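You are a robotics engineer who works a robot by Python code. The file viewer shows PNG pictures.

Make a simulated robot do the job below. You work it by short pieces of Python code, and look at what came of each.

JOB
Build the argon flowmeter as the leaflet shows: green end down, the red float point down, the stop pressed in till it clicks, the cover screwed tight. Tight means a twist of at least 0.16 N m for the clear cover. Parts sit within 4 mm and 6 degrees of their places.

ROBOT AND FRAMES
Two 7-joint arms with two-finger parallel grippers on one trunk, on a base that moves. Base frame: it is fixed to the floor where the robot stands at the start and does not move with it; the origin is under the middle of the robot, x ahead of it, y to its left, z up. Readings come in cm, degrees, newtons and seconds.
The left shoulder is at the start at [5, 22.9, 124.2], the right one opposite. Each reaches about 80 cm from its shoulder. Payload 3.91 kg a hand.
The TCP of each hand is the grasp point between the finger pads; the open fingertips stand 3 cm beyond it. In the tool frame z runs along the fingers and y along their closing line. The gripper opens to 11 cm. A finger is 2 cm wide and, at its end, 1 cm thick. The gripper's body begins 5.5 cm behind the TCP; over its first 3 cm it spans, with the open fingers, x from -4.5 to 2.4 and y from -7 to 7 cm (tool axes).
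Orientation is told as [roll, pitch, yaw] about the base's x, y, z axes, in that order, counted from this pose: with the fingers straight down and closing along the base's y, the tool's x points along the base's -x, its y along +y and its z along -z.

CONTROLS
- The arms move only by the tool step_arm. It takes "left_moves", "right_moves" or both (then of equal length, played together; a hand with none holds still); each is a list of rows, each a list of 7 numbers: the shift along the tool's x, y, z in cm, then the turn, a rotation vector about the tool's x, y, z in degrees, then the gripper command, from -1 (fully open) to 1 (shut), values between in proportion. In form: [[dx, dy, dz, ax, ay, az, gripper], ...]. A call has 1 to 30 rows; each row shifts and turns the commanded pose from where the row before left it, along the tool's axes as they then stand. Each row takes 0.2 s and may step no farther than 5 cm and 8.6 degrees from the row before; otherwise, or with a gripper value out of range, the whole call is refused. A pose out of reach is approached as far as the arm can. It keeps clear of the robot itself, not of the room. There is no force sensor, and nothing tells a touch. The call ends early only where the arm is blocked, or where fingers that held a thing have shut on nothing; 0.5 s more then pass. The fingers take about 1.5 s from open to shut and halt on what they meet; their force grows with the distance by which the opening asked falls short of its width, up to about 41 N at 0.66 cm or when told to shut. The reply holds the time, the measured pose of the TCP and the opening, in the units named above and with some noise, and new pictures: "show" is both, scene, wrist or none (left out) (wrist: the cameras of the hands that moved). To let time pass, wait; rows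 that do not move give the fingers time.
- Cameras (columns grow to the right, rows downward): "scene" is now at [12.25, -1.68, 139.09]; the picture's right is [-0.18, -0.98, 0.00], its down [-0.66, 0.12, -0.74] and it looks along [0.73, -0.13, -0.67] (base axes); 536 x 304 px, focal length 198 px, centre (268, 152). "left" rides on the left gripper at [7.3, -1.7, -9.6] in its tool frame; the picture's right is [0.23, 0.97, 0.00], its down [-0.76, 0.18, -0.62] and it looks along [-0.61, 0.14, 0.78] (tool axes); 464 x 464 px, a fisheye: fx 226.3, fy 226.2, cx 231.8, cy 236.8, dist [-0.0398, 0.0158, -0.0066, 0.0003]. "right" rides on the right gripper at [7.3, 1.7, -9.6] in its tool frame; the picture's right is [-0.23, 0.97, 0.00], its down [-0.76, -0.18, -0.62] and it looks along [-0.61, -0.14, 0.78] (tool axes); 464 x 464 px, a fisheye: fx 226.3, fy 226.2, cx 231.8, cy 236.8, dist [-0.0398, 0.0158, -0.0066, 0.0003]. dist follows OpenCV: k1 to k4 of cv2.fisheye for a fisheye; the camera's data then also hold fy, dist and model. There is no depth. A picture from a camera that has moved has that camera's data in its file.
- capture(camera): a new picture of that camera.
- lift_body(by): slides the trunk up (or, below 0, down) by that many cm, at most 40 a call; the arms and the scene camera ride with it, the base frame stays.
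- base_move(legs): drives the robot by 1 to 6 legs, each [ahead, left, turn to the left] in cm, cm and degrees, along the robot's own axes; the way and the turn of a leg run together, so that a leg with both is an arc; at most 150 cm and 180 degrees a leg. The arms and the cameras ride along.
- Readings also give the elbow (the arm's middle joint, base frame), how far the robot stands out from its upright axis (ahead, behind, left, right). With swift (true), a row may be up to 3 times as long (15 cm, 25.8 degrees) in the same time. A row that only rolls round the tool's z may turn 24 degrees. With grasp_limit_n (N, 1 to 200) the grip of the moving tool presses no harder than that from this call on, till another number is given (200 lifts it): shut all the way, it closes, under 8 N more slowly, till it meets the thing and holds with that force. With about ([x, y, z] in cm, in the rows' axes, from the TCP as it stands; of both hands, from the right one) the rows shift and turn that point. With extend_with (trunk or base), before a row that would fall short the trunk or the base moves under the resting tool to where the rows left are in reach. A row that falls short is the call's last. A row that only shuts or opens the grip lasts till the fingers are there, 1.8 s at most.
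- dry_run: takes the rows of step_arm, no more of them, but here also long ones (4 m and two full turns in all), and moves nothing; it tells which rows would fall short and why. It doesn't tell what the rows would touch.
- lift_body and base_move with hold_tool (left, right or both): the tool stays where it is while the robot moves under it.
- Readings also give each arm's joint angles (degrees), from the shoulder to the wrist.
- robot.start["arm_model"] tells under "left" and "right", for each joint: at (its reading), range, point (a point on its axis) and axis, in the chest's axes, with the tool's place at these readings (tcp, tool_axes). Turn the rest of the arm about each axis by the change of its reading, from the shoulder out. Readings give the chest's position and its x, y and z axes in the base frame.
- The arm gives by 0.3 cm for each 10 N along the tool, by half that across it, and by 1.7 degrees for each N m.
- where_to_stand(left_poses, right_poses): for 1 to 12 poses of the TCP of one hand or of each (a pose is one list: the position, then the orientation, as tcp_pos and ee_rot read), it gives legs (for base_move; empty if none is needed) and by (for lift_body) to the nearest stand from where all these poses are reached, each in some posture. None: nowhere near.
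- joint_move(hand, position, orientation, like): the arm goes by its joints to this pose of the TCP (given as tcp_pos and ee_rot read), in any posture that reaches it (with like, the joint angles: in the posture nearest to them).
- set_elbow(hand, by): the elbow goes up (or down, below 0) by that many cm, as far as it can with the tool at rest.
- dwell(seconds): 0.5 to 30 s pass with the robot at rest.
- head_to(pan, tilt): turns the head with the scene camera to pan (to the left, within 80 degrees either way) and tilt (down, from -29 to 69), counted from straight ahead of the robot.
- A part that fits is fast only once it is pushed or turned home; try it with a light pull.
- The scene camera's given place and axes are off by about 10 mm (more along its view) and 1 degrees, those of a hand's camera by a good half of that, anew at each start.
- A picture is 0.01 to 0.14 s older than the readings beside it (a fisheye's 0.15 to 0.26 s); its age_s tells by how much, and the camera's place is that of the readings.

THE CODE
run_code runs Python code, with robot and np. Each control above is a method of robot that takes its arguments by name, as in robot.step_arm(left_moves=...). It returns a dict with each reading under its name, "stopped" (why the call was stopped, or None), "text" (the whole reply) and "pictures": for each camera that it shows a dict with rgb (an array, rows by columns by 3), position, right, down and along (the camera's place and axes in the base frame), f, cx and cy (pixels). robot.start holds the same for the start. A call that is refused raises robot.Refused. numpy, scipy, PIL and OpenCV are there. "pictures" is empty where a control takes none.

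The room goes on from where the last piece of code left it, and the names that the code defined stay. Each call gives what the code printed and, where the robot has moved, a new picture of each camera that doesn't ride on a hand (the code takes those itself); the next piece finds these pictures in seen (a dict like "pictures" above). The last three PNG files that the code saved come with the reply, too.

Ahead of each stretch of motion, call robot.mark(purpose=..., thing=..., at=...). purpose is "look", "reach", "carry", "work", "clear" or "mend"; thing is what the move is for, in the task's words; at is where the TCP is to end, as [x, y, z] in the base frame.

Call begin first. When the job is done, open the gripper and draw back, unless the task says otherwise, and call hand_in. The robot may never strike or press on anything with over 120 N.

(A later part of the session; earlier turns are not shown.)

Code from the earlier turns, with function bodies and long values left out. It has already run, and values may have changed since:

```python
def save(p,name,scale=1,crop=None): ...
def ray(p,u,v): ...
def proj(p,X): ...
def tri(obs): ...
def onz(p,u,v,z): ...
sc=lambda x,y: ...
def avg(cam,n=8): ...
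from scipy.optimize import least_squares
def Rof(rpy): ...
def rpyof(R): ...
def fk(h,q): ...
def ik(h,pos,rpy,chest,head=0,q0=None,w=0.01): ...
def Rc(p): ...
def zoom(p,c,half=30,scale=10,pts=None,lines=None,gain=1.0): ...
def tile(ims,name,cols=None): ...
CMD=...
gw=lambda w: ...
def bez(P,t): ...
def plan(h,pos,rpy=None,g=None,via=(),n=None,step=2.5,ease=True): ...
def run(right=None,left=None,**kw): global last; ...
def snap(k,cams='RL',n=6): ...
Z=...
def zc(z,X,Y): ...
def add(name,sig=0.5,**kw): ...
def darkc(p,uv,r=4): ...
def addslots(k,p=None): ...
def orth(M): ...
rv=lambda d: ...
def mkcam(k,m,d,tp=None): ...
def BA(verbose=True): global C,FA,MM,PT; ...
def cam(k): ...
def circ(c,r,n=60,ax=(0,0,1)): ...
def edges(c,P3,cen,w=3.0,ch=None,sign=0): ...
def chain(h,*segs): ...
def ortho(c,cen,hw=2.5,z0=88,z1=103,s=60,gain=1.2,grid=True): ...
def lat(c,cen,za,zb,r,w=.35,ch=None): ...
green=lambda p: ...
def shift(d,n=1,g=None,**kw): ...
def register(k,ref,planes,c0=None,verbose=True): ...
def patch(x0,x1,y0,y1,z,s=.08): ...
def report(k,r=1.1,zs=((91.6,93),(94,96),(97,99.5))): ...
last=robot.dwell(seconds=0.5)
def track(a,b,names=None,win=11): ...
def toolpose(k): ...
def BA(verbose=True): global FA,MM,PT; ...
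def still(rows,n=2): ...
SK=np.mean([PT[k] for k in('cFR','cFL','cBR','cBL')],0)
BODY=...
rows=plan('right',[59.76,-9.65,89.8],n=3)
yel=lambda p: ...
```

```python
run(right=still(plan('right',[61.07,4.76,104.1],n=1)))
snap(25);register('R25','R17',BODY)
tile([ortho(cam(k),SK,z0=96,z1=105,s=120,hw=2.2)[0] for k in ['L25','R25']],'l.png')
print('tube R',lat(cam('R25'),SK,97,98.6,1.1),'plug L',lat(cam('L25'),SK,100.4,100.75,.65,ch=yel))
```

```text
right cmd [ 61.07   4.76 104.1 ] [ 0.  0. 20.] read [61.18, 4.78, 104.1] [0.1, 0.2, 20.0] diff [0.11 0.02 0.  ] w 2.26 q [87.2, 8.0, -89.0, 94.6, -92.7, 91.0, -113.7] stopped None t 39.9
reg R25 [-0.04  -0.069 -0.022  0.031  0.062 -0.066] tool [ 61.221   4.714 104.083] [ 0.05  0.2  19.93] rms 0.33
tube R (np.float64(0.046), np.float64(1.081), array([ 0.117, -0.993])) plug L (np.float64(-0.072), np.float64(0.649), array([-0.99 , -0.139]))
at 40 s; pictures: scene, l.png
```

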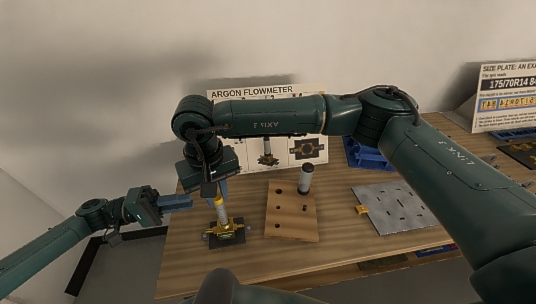

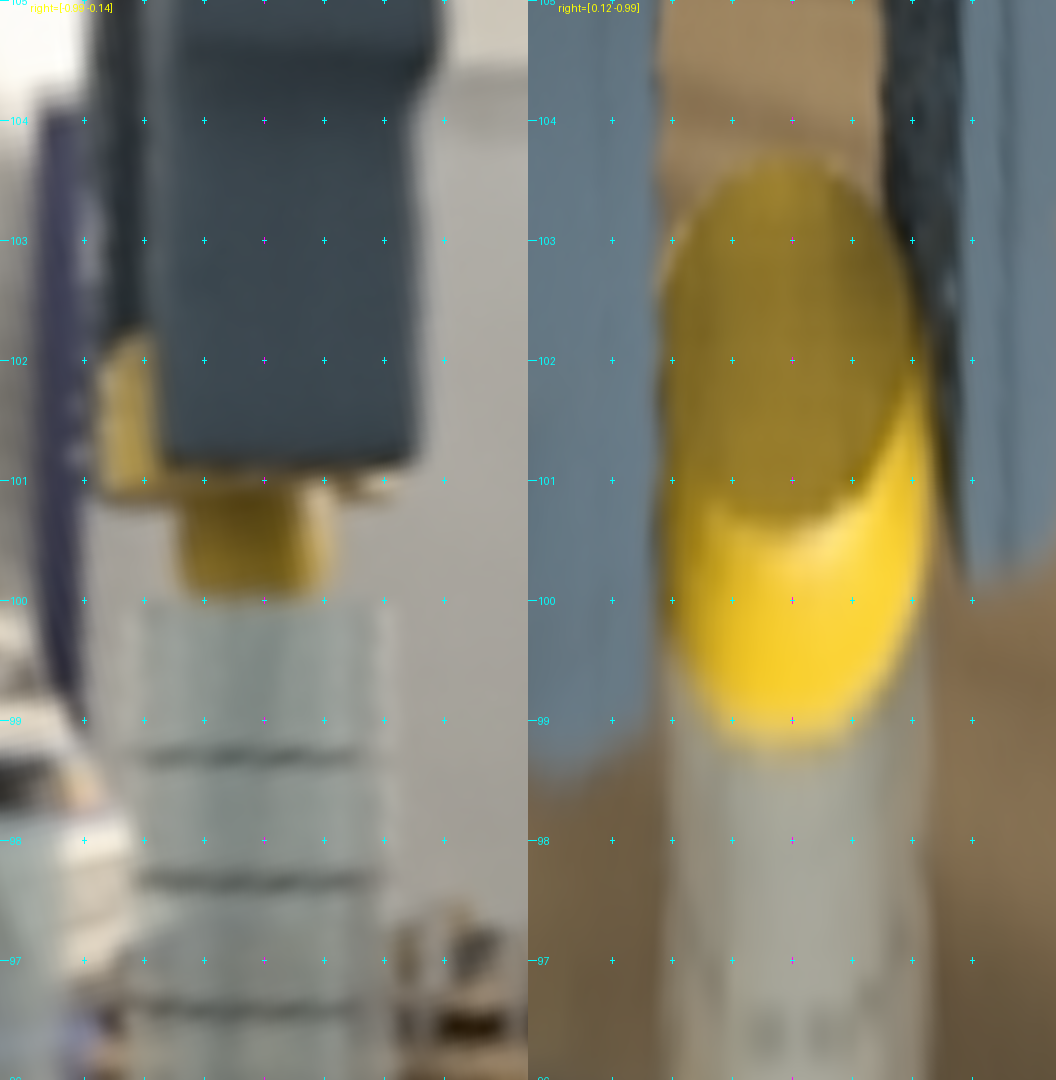

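```python
robot.mark(purpose="work",thing="stop",at=[61.1,4.7,103.2])
run(right=still(plan('right',[61.06,4.74,103.15],n=4,ease=False)))
snap(26);register('R26','R17',BODY)
tile([ortho(cam(k),SK,z0=96,z1=105,s=120,hw=2.2)[0] for k in ['L26','R26']],'l.png')
```

```text
right cmd [ 61.06   4.74 103.15] [ 0.  0. 20.] read [61.18, 4.7, 103.15] [0.1, 0.2, 20.0] diff [ 0.12 -0.04  0.  ] w 2.26 q [86.5, 8.1, -89.6, 94.6, -93.5, 90.2, -113.7] stopped None t 41.2
reg R26 [ 0.031 -0.194  0.167  0.372  0.007 -0.032] tool [ 61.225   4.513 103.305] [ 0.34  0.05 19.9 ] rms 0.38
at 41 s; pictures: scene, l.png
```

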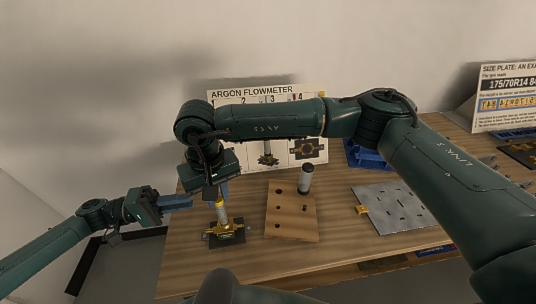

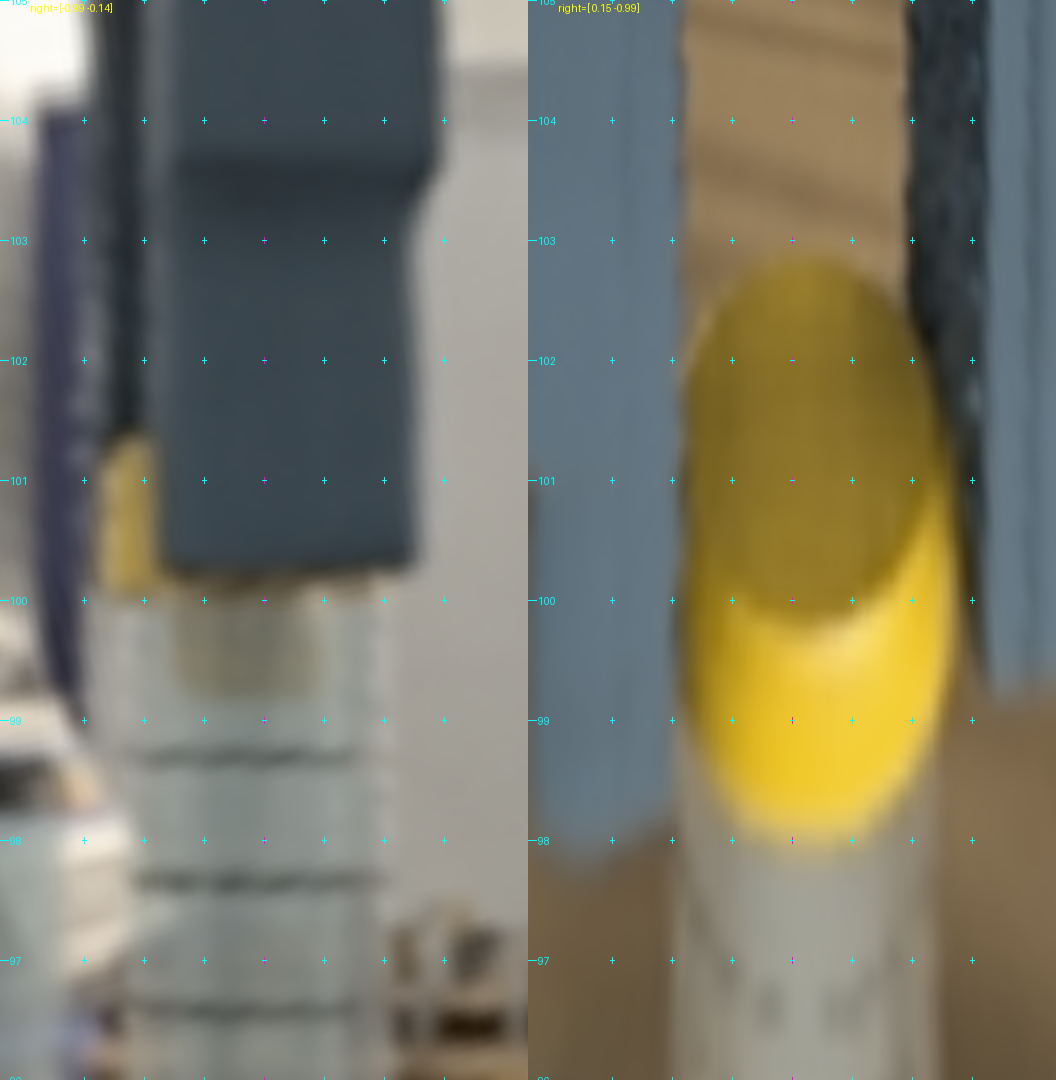

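```python
run(right=still(plan('right',[61.03,4.76,102.25],n=4,ease=False)))
snap(27)
tile([ortho(cam(k),SK,z0=89,z1=104,s=80,hw=2.2)[0] for k in ['L26','L27','R27']],'l.png')
tile([zoom(cam(k),(232,195),(40,55),8,gain=1.2) for k in('R26','R27')],'r.png')
```

```text
right cmd [ 61.03   4.76 102.25] [ 0.  0. 20.] read [61.14, 4.61, 103.25] [-0.2, -0.3, 19.9] diff [ 0.11 -0.15  1.  ] w 2.26 q [86.3, 8.0, -89.8, 94.8, -93.8, 90.1, -113.5] stopped None t 42.7
at 43 s; pictures: scene, l.png, r.png
```

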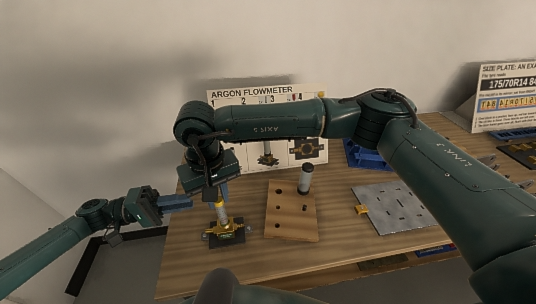

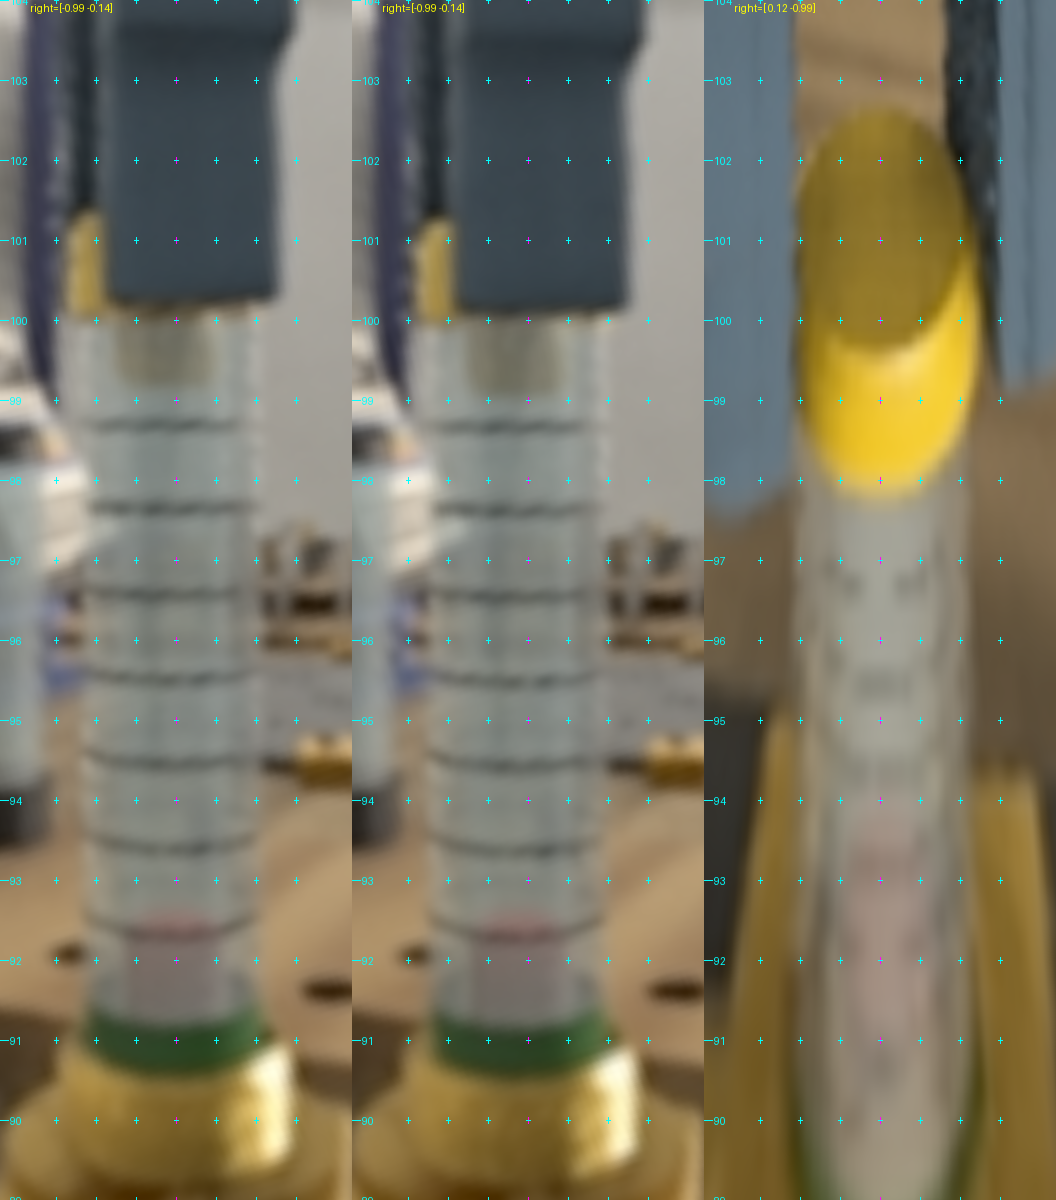

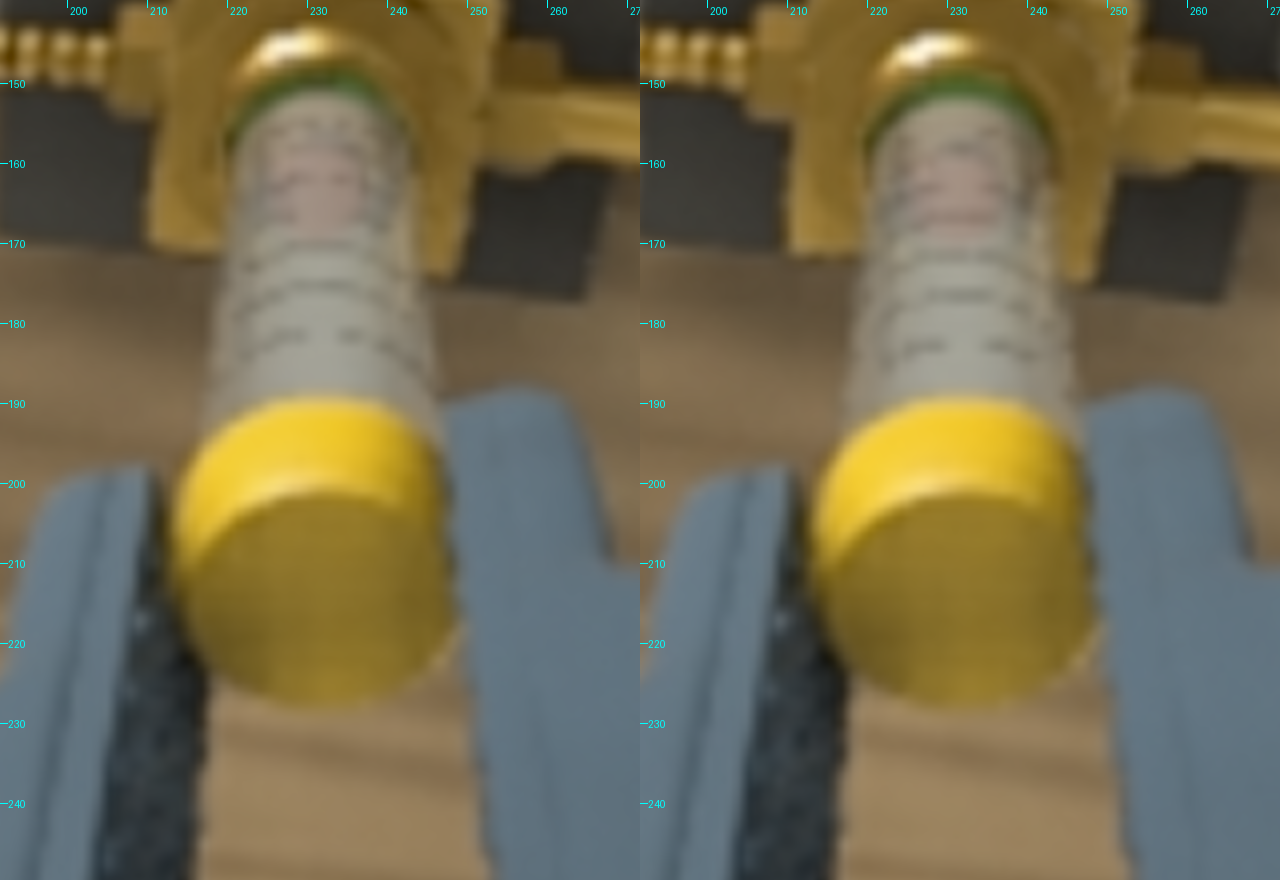

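```python
run(right=still(plan('right',[61.03,4.72,103.45],n=4,ease=False)))
snap(28)
tile([ortho(cam(k),SK,z0=89,z1=104,s=80,hw=2.2)[0] for k in ['L26','L27','L28']],'l.png')
tile([zoom(cam(k),(232,195),(40,55),8,gain=1.2) for k in('R27','R28')],'r.png')
```

```text
right cmd [ 61.03   4.72 103.45] [ 0.  0. 20.] read [61.0, 4.73, 103.43] [-0.1, 0.0, 19.9] diff [-0.03  0.01 -0.02] w 2.26 q [86.7, 8.3, -89.5, 95.2, -93.3, 90.4, -113.3] stopped None t 43.9
at 44 s; pictures: scene, l.png, r.png
```

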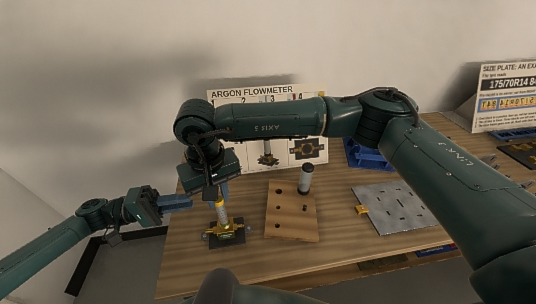

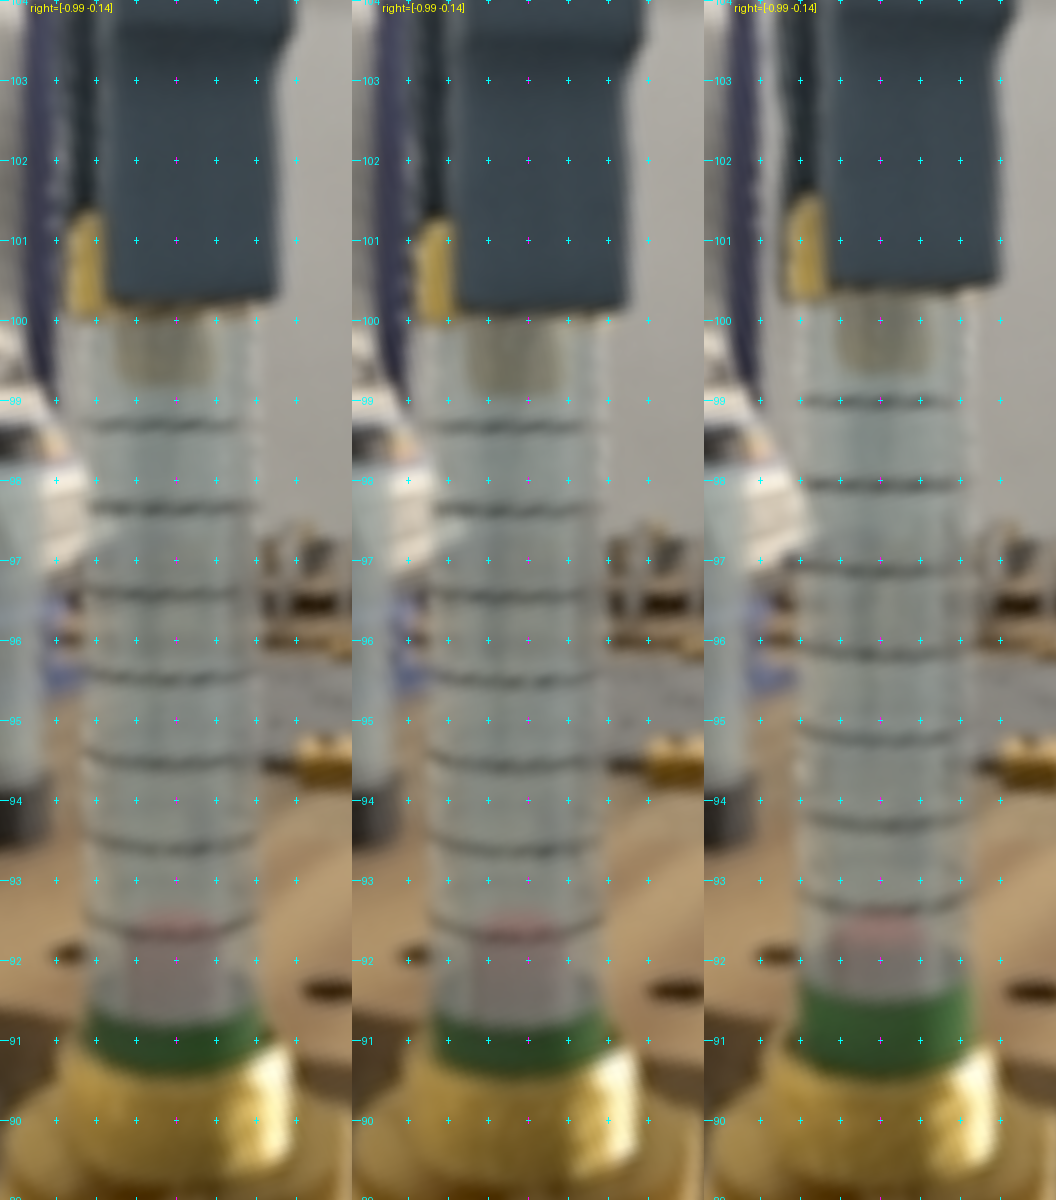

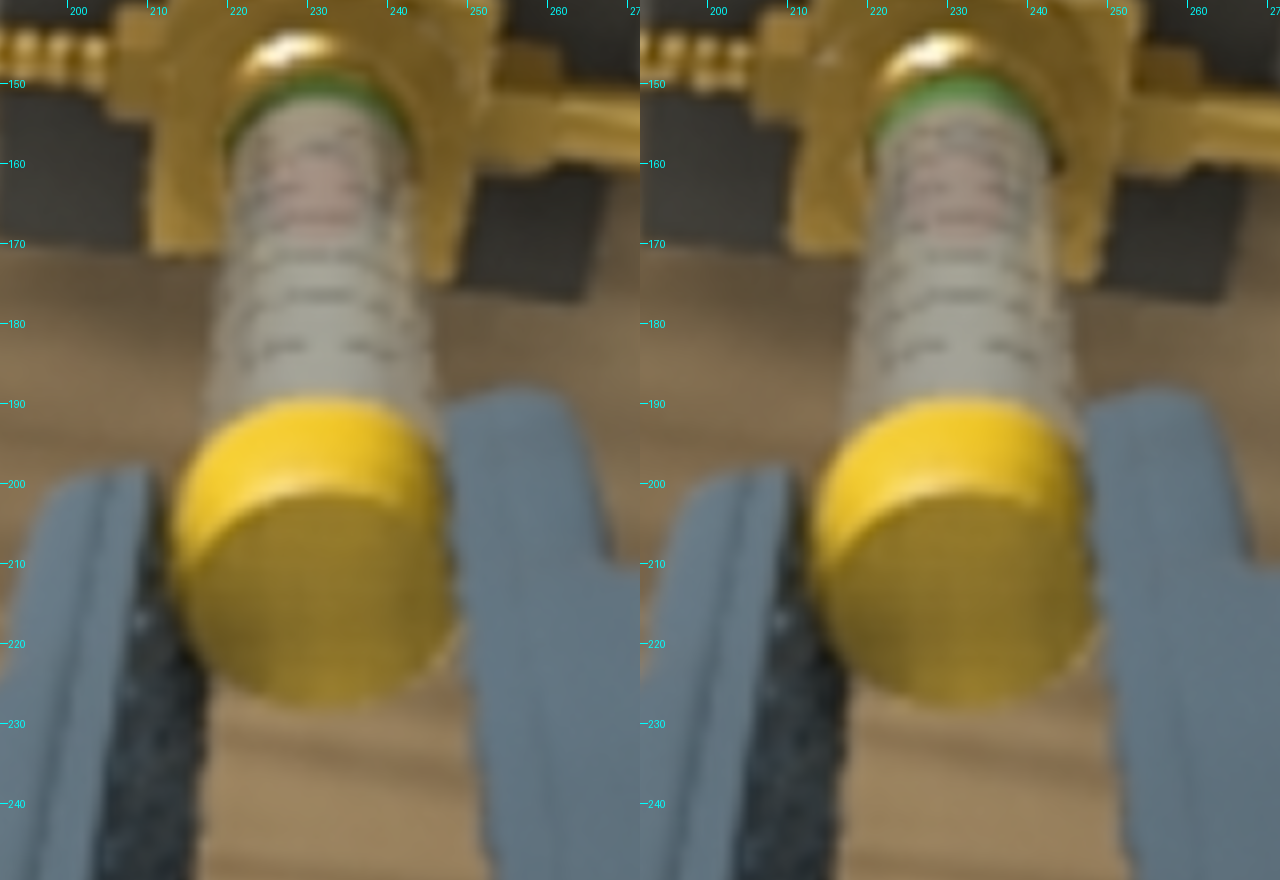

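```python
run(right=still(plan('right',[61.08,4.72,102.95],n=2,ease=False),1))
robot.mark(purpose="clear",thing="stop",at=[61.08,4.72,105.8])
g=gw(5.2)
run(right=[[0,0,0,0,0,0,g],[0,0,-1.1,0,0,0,g],[0,0,-1.8,0,0,0,g]])
robot.mark(purpose="reach",thing="clear cover",at=[70.29,-20.83,98.0])
run(right=still(plan('right',[70.25,-20.8,102.6],via=[[63,0,109],[70.25,-20.8,109]],n=12)))
snap(29)
tile([ortho(cam(k),SK,z0=88,z1=103,s=70,hw=2.2)[0] for k in ['L27','L29']]+[ortho(cam('R29'),PT['cover'],z0=84,z1=103,s=55,hw=3)[0],ortho(cam('L8'),PT['cover'],z0=84,z1=103,s=55,hw=3)[0]],'l.png')
c=cam('R29');t,R=c['tool'];pts=[proj(c,X) for X in PT.values()];print(t)
zoom(c,(232,185),(60,60),9,pts,[proj(c,circ(t+R@[0,0,t[2]-z],1.75)) for z in (98.39,86.5)],gain=1.4).save('r.png')
```

```text
right cmd [ 61.08   4.72 102.95] [ 0.  0. 20.] read [61.05, 4.62, 103.18] [0.0, 0.1, 19.9] diff [-0.03 -0.1   0.23] w 2.26 q [86.3, 8.3, -89.7, 94.8, -93.5, 90.1, -113.7] stopped None t 44.6
right cmd [ 61.08   4.72 105.85] [ 0.  0. 20.] read [61.11, 4.6, 105.97] [0.0, 0.1, 19.9] diff [ 0.03 -0.12  0.12] w 5.23 q [88.8, 8.4, -87.4, 95.3, -90.8, 92.5, -113.4] stopped None t 46.1
right cmd [ 70.25 -20.8  102.6 ] [ 0.  0. 20.] read [70.43, -20.66, 102.57] [0.0, 0.1, 19.9] diff [ 0.18  0.14 -0.03] w 5.23 q [85.3, 43.9, -88.1, 94.9, -93.4, 89.0, -149.3] stopped None t 49.0
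[ 70.434 -20.677 102.547]
at 49 s; pictures: scene, l.png, r.png
```

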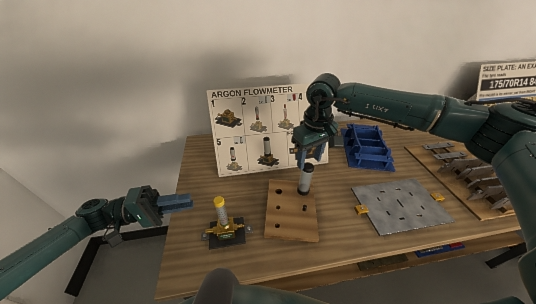

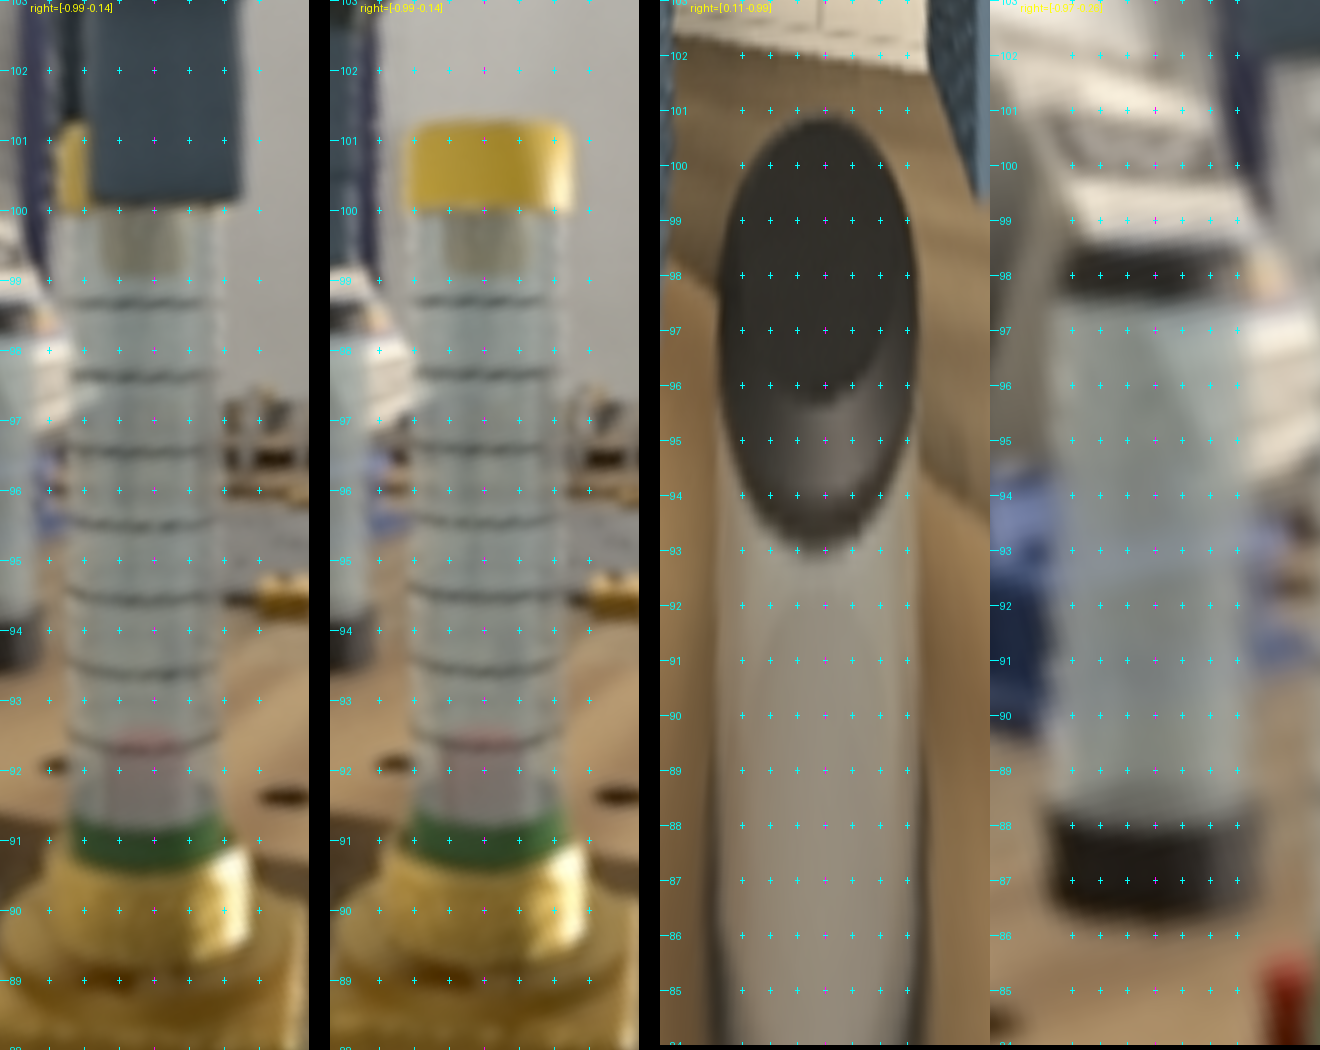

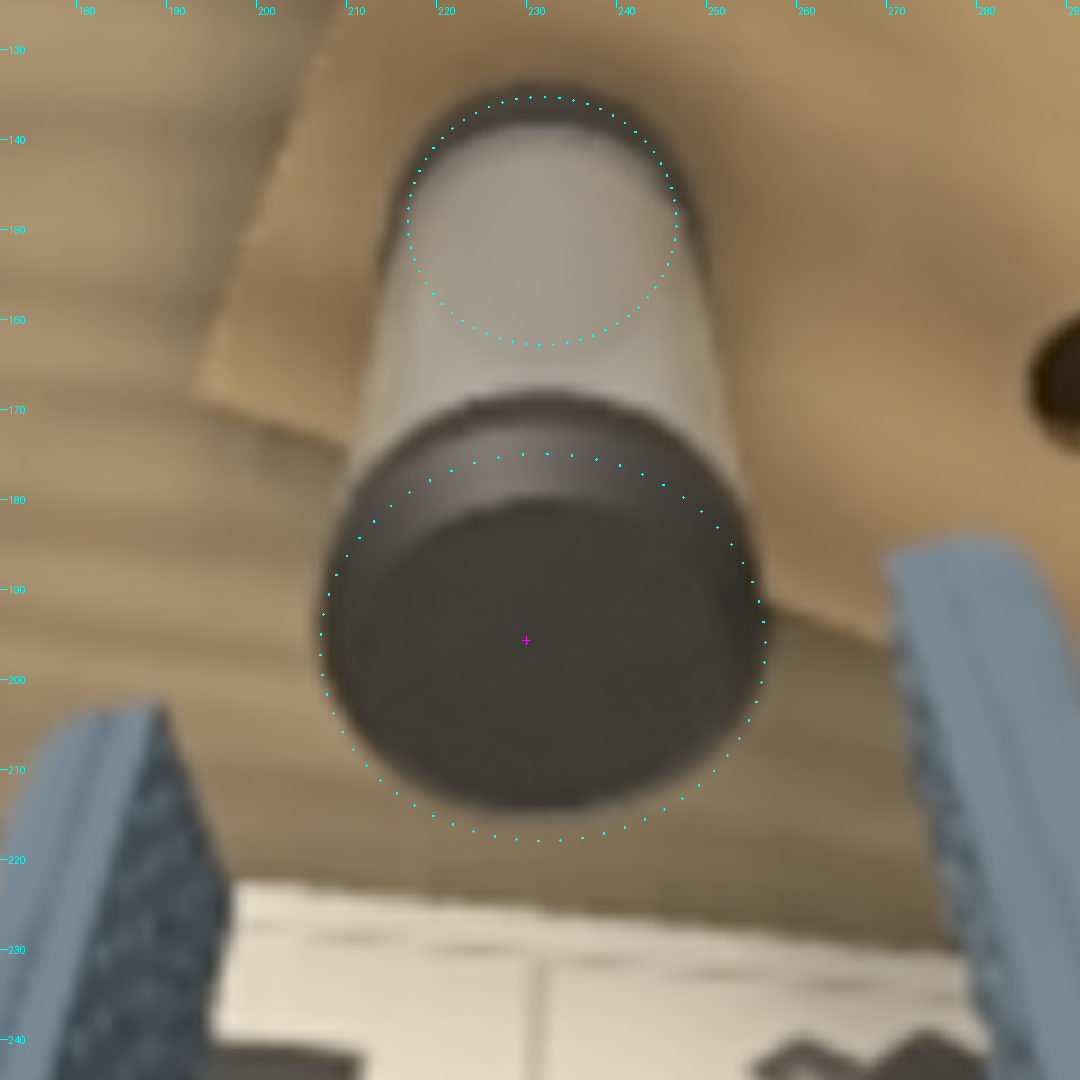

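```python
run(right=still(plan('right',[70.33,-20.74,97.9],n=4)))
snap(30)
c=cam('R30');t,R=c['tool'];print(t)
def fitcirc(c,cen,r,arcs,w=3,fixr=False,sign=0,verbose=True):
    cen=np.array(cen,float)
    for it in range(3):
        d=c['position'][:2]-cen[:2];a0=np.arctan2(d[1],d[0]);Q=[]
        for lo,hi in arcs:
            a=a0+np.radians(np.arange(lo,hi,3.));P3=cen+r*np.c_[np.cos(a),np.sin(a),0*a]
            U,gm,N=edges(c,P3,cen,w,sign=sign)
            for u in U[gm>0]: o,dd=ray(c,*u);Q.append((o+dd*(cen[2]-o[2])/dd[2])[:2])
        Q=np.array(Q);s=least_squares(lambda x:np.linalg.norm(Q-x[:2],axis=1)-(r if fixr else x[2]),[*cen[:2],r],loss='soft_l1',f_scale=.02)
        cen[:2]=s.x[:2];r=r if fixr else s.x[2];w=max(1.5,w*.7)
    return cen.round(3),round(r,3),round(float(np.median(np.abs(s.fun))),3)
for k in('R29','R30'):
    c=cam(k);t,R=c['tool']
    a=fitcirc(c,[70.43,-20.7,98.6],1.4,[(-40,40),(145,215)]);b=fitcirc(c,[70.43,-20.7,88.3],1.82,[(-70,70)],sign=-1)
    print(k,a,R.T@(a[0]-t),b,R.T@(b[0]-t))
zoom(c,(232,205),(60,70),8,[],[proj(c,circ(t+R@[0,0,t[2]-z],r)) for z,r in ((98.6,1.4),(86.5,1.92))],gain=1.4).save('r.png')
```

```text
right cmd [ 70.33 -20.74  97.9 ] [ 0.  0. 20.] read [70.31, -20.71, 97.9] [0.0, 0.1, 19.9] diff [-0.02  0.03  0.  ] w 5.23 q [80.7, 43.3, -90.0, 93.5, -97.1, 84.1, -149.6] stopped None t 50.3
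[ 70.359 -20.705  97.856]
R29 (array([ 70.354, -20.708,  98.6  ]), np.float64(1.423), 0.017) [ 0.076 -0.004  3.947] (array([ 70.347, -20.697,  88.3  ]), np.float64(1.776), 0.011) [ 0.054  0.002 14.247]
R30 (array([ 70.256, -20.702,  98.6  ]), np.float64(1.392), 0.011) [ 0.097  0.038 -0.744] (array([ 70.272, -20.69 ,  88.3  ]), np.float64(1.772), 0.009) [0.057 0.041 9.556]
at 50 s; pictures: scene, r.png
```

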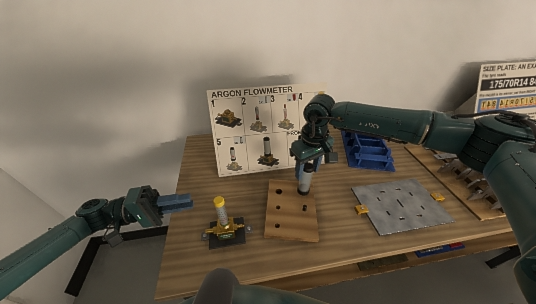

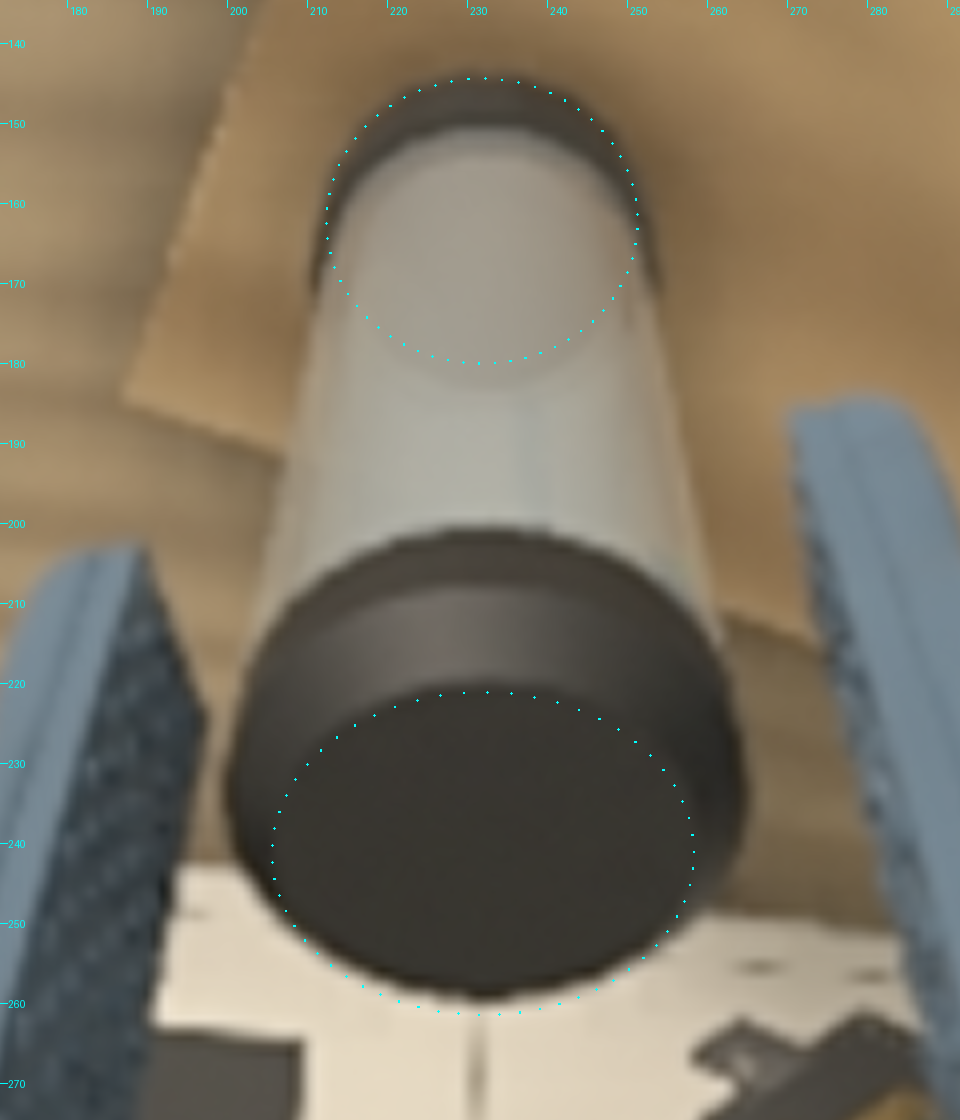

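```python
run(right=still([[0.06,0.02,0,0,0,0,gw(4.6)],[0,0,0,0,0,0,1]],3),grasp_limit_n=20)
snap(31)
robot.mark(purpose="carry",thing="clear cover",at=[61.13,4.63,102])
if 3.3<last['right_width']<3.8:
    run(right=plan('right',CMD['right'][0]+[0,0,3.2],n=5))
snap(32,'RLS')
tile([zoom(cam(k),(232,200),(50,70),7,gain=1.3) for k in('R31','R32')],'r.png')
tile([ortho(cam(k),PT['cover'],z0=84,z1=103,s=45,hw=3.5)[0] for k in('L31','L32','S32')],'l.png')
```

```text
right cmd [ 70.27 -20.74  97.9 ] [ 0.  0. 20.] read [70.33, -20.71, 97.97] [0.0, 0.1, 19.9] diff [0.06 0.03 0.07] w 3.44 q [80.6, 43.4, -90.1, 93.9, -97.2, 84.0, -149.4] stopped None t 52.3
right cmd [ 70.27 -20.74 101.1 ] [ 0.  0. 20.] read [70.22, -20.67, 100.95] [0.1, 0.1, 19.9] diff [-0.05  0.07 -0.15] w 3.44 q [83.4, 43.9, -88.4, 94.9, -94.9, 87.5, -149.3] stopped None t 53.7
at 54 s; pictures: scene, r.png, l.png
```

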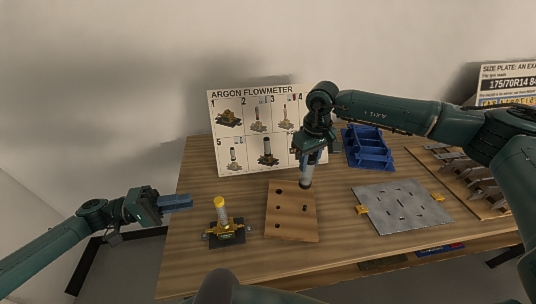

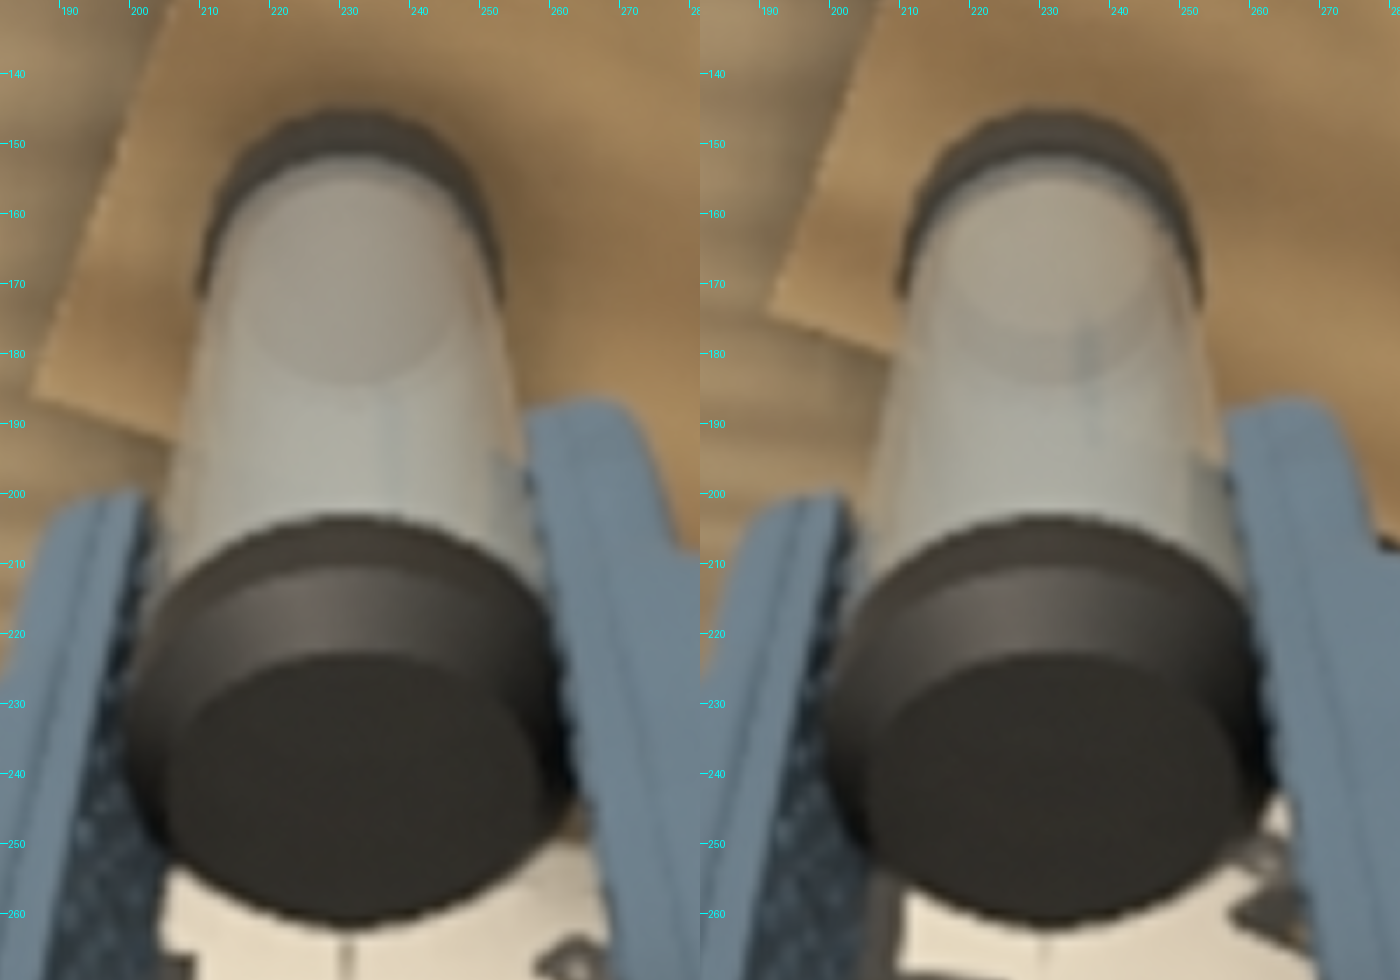

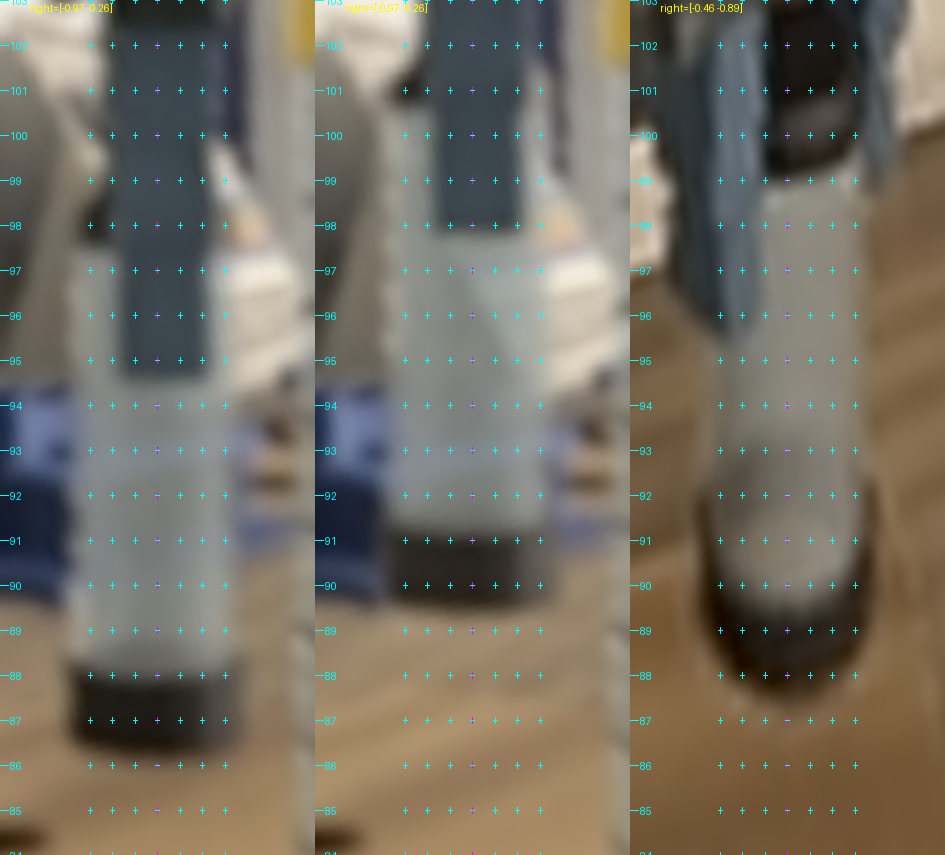

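```python
rows=still(plan('right',[61.1,4.66,113.6],[0,0,66],via=[[70.3,-20.7,116],[61.1,4.66,119]],n=14))
d=robot.dry_run(right_moves=rows);print(d['text'])
if 'every row' in d['text']:
    r=run(right=rows);print(r['text'])
    snap(33);register('R33','R17',BODY)
    tile([ortho(cam(k),SK,z0=96,z1=115,s=60,hw=3)[0] for k in ['L33','R33']],'l.png')
    c=cam('R33');t,R=c['tool'];pts=[proj(c,X) for X in PT.values()]
    zoom(c,(232,175),(70,95),6,pts,[proj(c,circ([*SK[:2],101.3],1.2))],gain=1.3).save('r.png')
```

```text
every row is in reach
right cmd [ 61.1    4.66 113.6 ] [ 0.  0. 66.] read [61.08, 4.73, 113.6] [-0.1, -0.1, 66.0] diff [-0.02  0.07  0.  ] w 3.44 q [96.6, 7.5, -82.3, 93.0, -83.1, 98.2, -159.9] stopped None t 57.3
clock: 57.3
left_tcp_pos: [64.98, 15.09, 97.04]
left_ee_rot: [-90.0, 0.1, 0.2]
left_width: 1.98
left_joint angles: [30.7, 48.8, -52.9, 83.3, 154.0, -63.9, -17.6]
left_elbow: [38.87, 45.53, 105.9]
right_tcp_pos: [61.08, 4.73, 113.6]
right_ee_rot: [-0.1, -0.1, 66.0]
right_width: 3.44
right_joint angles: [96.6, 7.5, -82.3, 93.0, -83.1, 98.2, -159.9]
right_elbow: [57.22, -25.14, 127.8]
right joints allow a turn about the tool's z of: [360.0, -10.0]
trunk travel left (down, up): [-46.2, 4.1]
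robot x, y, heading: [21.66, 0.28, -0.3]
stands out: [48.0, 29.5, 52.3, 30.3]
chest position: [21.42, 0.38, 124.11]
chest axes: [[1.0, -0.0045, -0.0001], [0.0045, 1.0, 0.0], [0.0001, 0.0, 1.0]]
head pan, tilt: [-10.3, 42.1]
reg R33 [-0.622 -0.122  0.315 -0.255 -1.299 -0.01 ] tool [ 60.507   4.63  113.852] [-1.43 -0.38 65.93] rms 0.83
at 57 s; pictures: scene, l.png, r.png
```

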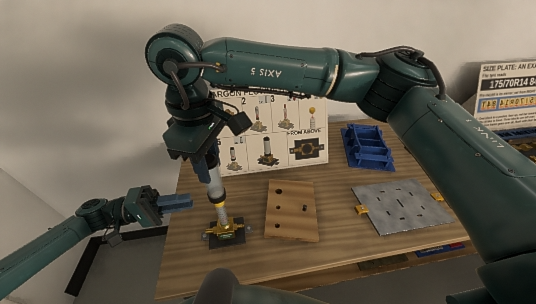

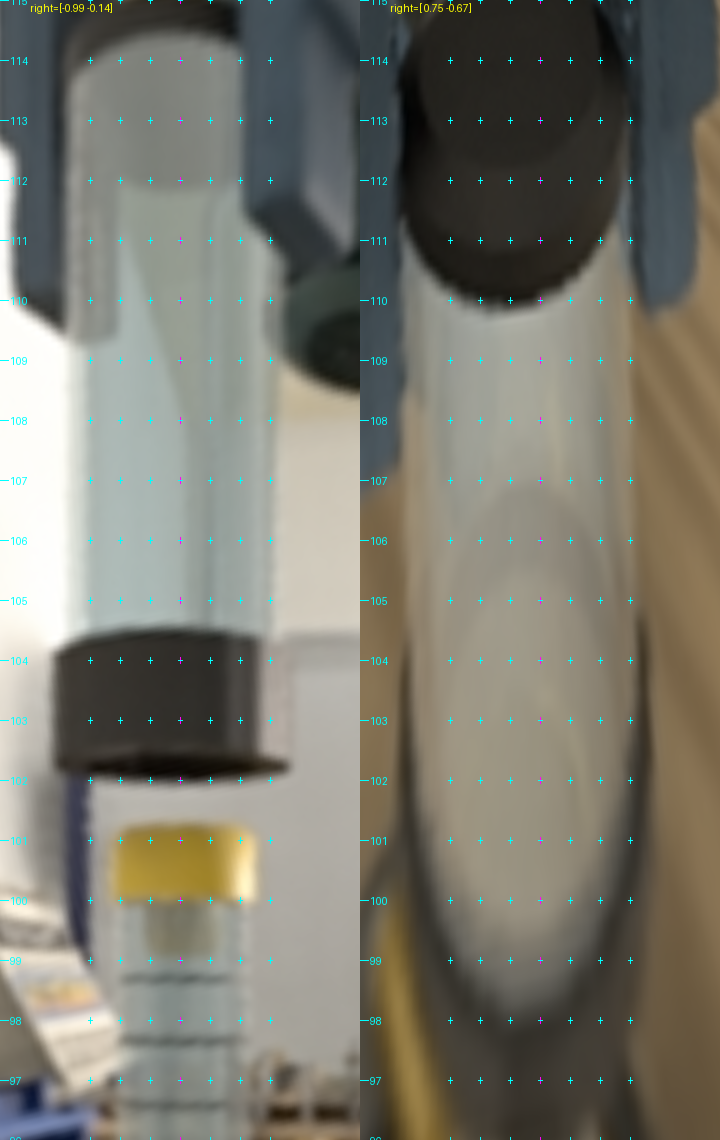

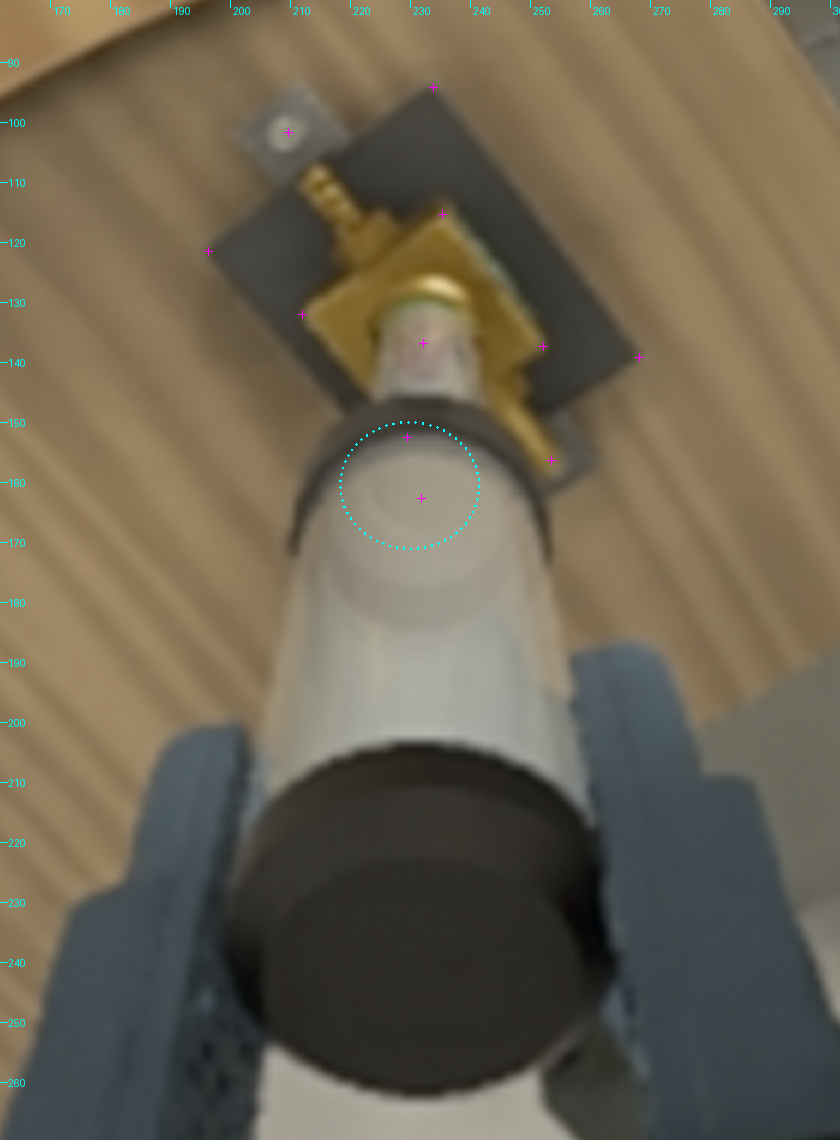

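```python
def pnp(k,z,**kw):
    Z['t']=z;X=np.array([PT[n] for n in kw]);U=np.array([zc('t',*v) for v in kw.values()]);tp=toolpose(k)
    s=least_squares(lambda d:np.r_[(proj(mkcam(k,MM['R'],d,tp),X)-U).ravel()/.4,d[:3]/.15,d[3:]/.08],np.zeros(6))
    C[k]=mkcam(k,MM['R'],s.x,tp);print('pnp',s.x,C[k]['tool'][0],rpyof(C[k]['tool'][1]),np.sqrt((s.fun[:-6]**2).mean())*.4)
pnp('R33',(162,80,6),pFR=(432,87),pBR=(208,253),pFL=(639,355),boltR=(286,133),cFR=(441,214),cBR=(303,315),cFL=(544,346))
def both(k,za,zb,r,w=.35):
    a=lat(cam('L%d'%k),SK,za,zb,r,w);b=lat(cam('R%d'%k),SK,za,zb,r,w)
    print((za,zb),'L',a,'R',b,'offset xy',np.linalg.solve(np.array([a[2],b[2]]),[a[0],b[0]]))
both(33,102.15,102.3,1.95);both(33,105,108,1.78);print('stop L',lat(cam('L33'),SK,100.2,101,1.2,ch=yel),'tube R',lat(cam('R33'),SK,92,95,1.1))
c=cam('R33');t,R=c['tool']
for z,r_,arcs,sg in[(102.25,1.95,[(-80,80)],1),(103.95,1.77,[(-70,70)],-1),(114.25,1.4,[(-40,40),(145,215)],0)]:
    a=fitcirc(c,[*t[:2],z],r_,arcs,w=2,sign=sg);print(a,R.T@(a[0]-t))
tile([ortho(cam(k),SK,z0=89,z1=106,s=70,hw=3)[0] for k in ['L33','R33']],'l.png')
```

```text
pnp [-0.011 -0.18   0.098 -0.027 -0.008 -0.014] [ 61.118   4.572 113.635] [-0.159 -0.061 65.919] 0.22223870365793089
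(102.15, 102.3) L (np.float64(-0.158), np.float64(1.959), array([-0.99 , -0.139])) R (np.float64(0.249), np.float64(1.91), array([ 0.802, -0.598])) offset xy [ 0.184 -0.17 ]
(105, 108) L (np.float64(-0.15), np.float64(1.722), array([-0.99 , -0.139])) R (np.float64(0.064), np.float64(1.833), array([ 0.802, -0.598])) offset xy [0.14  0.081]
stop L (np.float64(0.06), np.float64(1.2), array([-0.99 , -0.139])) tube R (np.float64(-0.069), np.float64(1.12), array([ 0.802, -0.598]))
(array([ 61.266,   4.76 , 102.25 ]), np.float64(2.056), 0.018) [-0.22  -0.027 11.385]
(array([ 61.125,   4.568, 103.95 ]), np.float64(1.657), 0.019) [0.011 0.019 9.685]
(array([ 59.796,   4.208, 114.25 ]), np.float64(0.088), 0.006) [ 0.871  1.057 -0.619]
at 57 s; pictures: l.png
```

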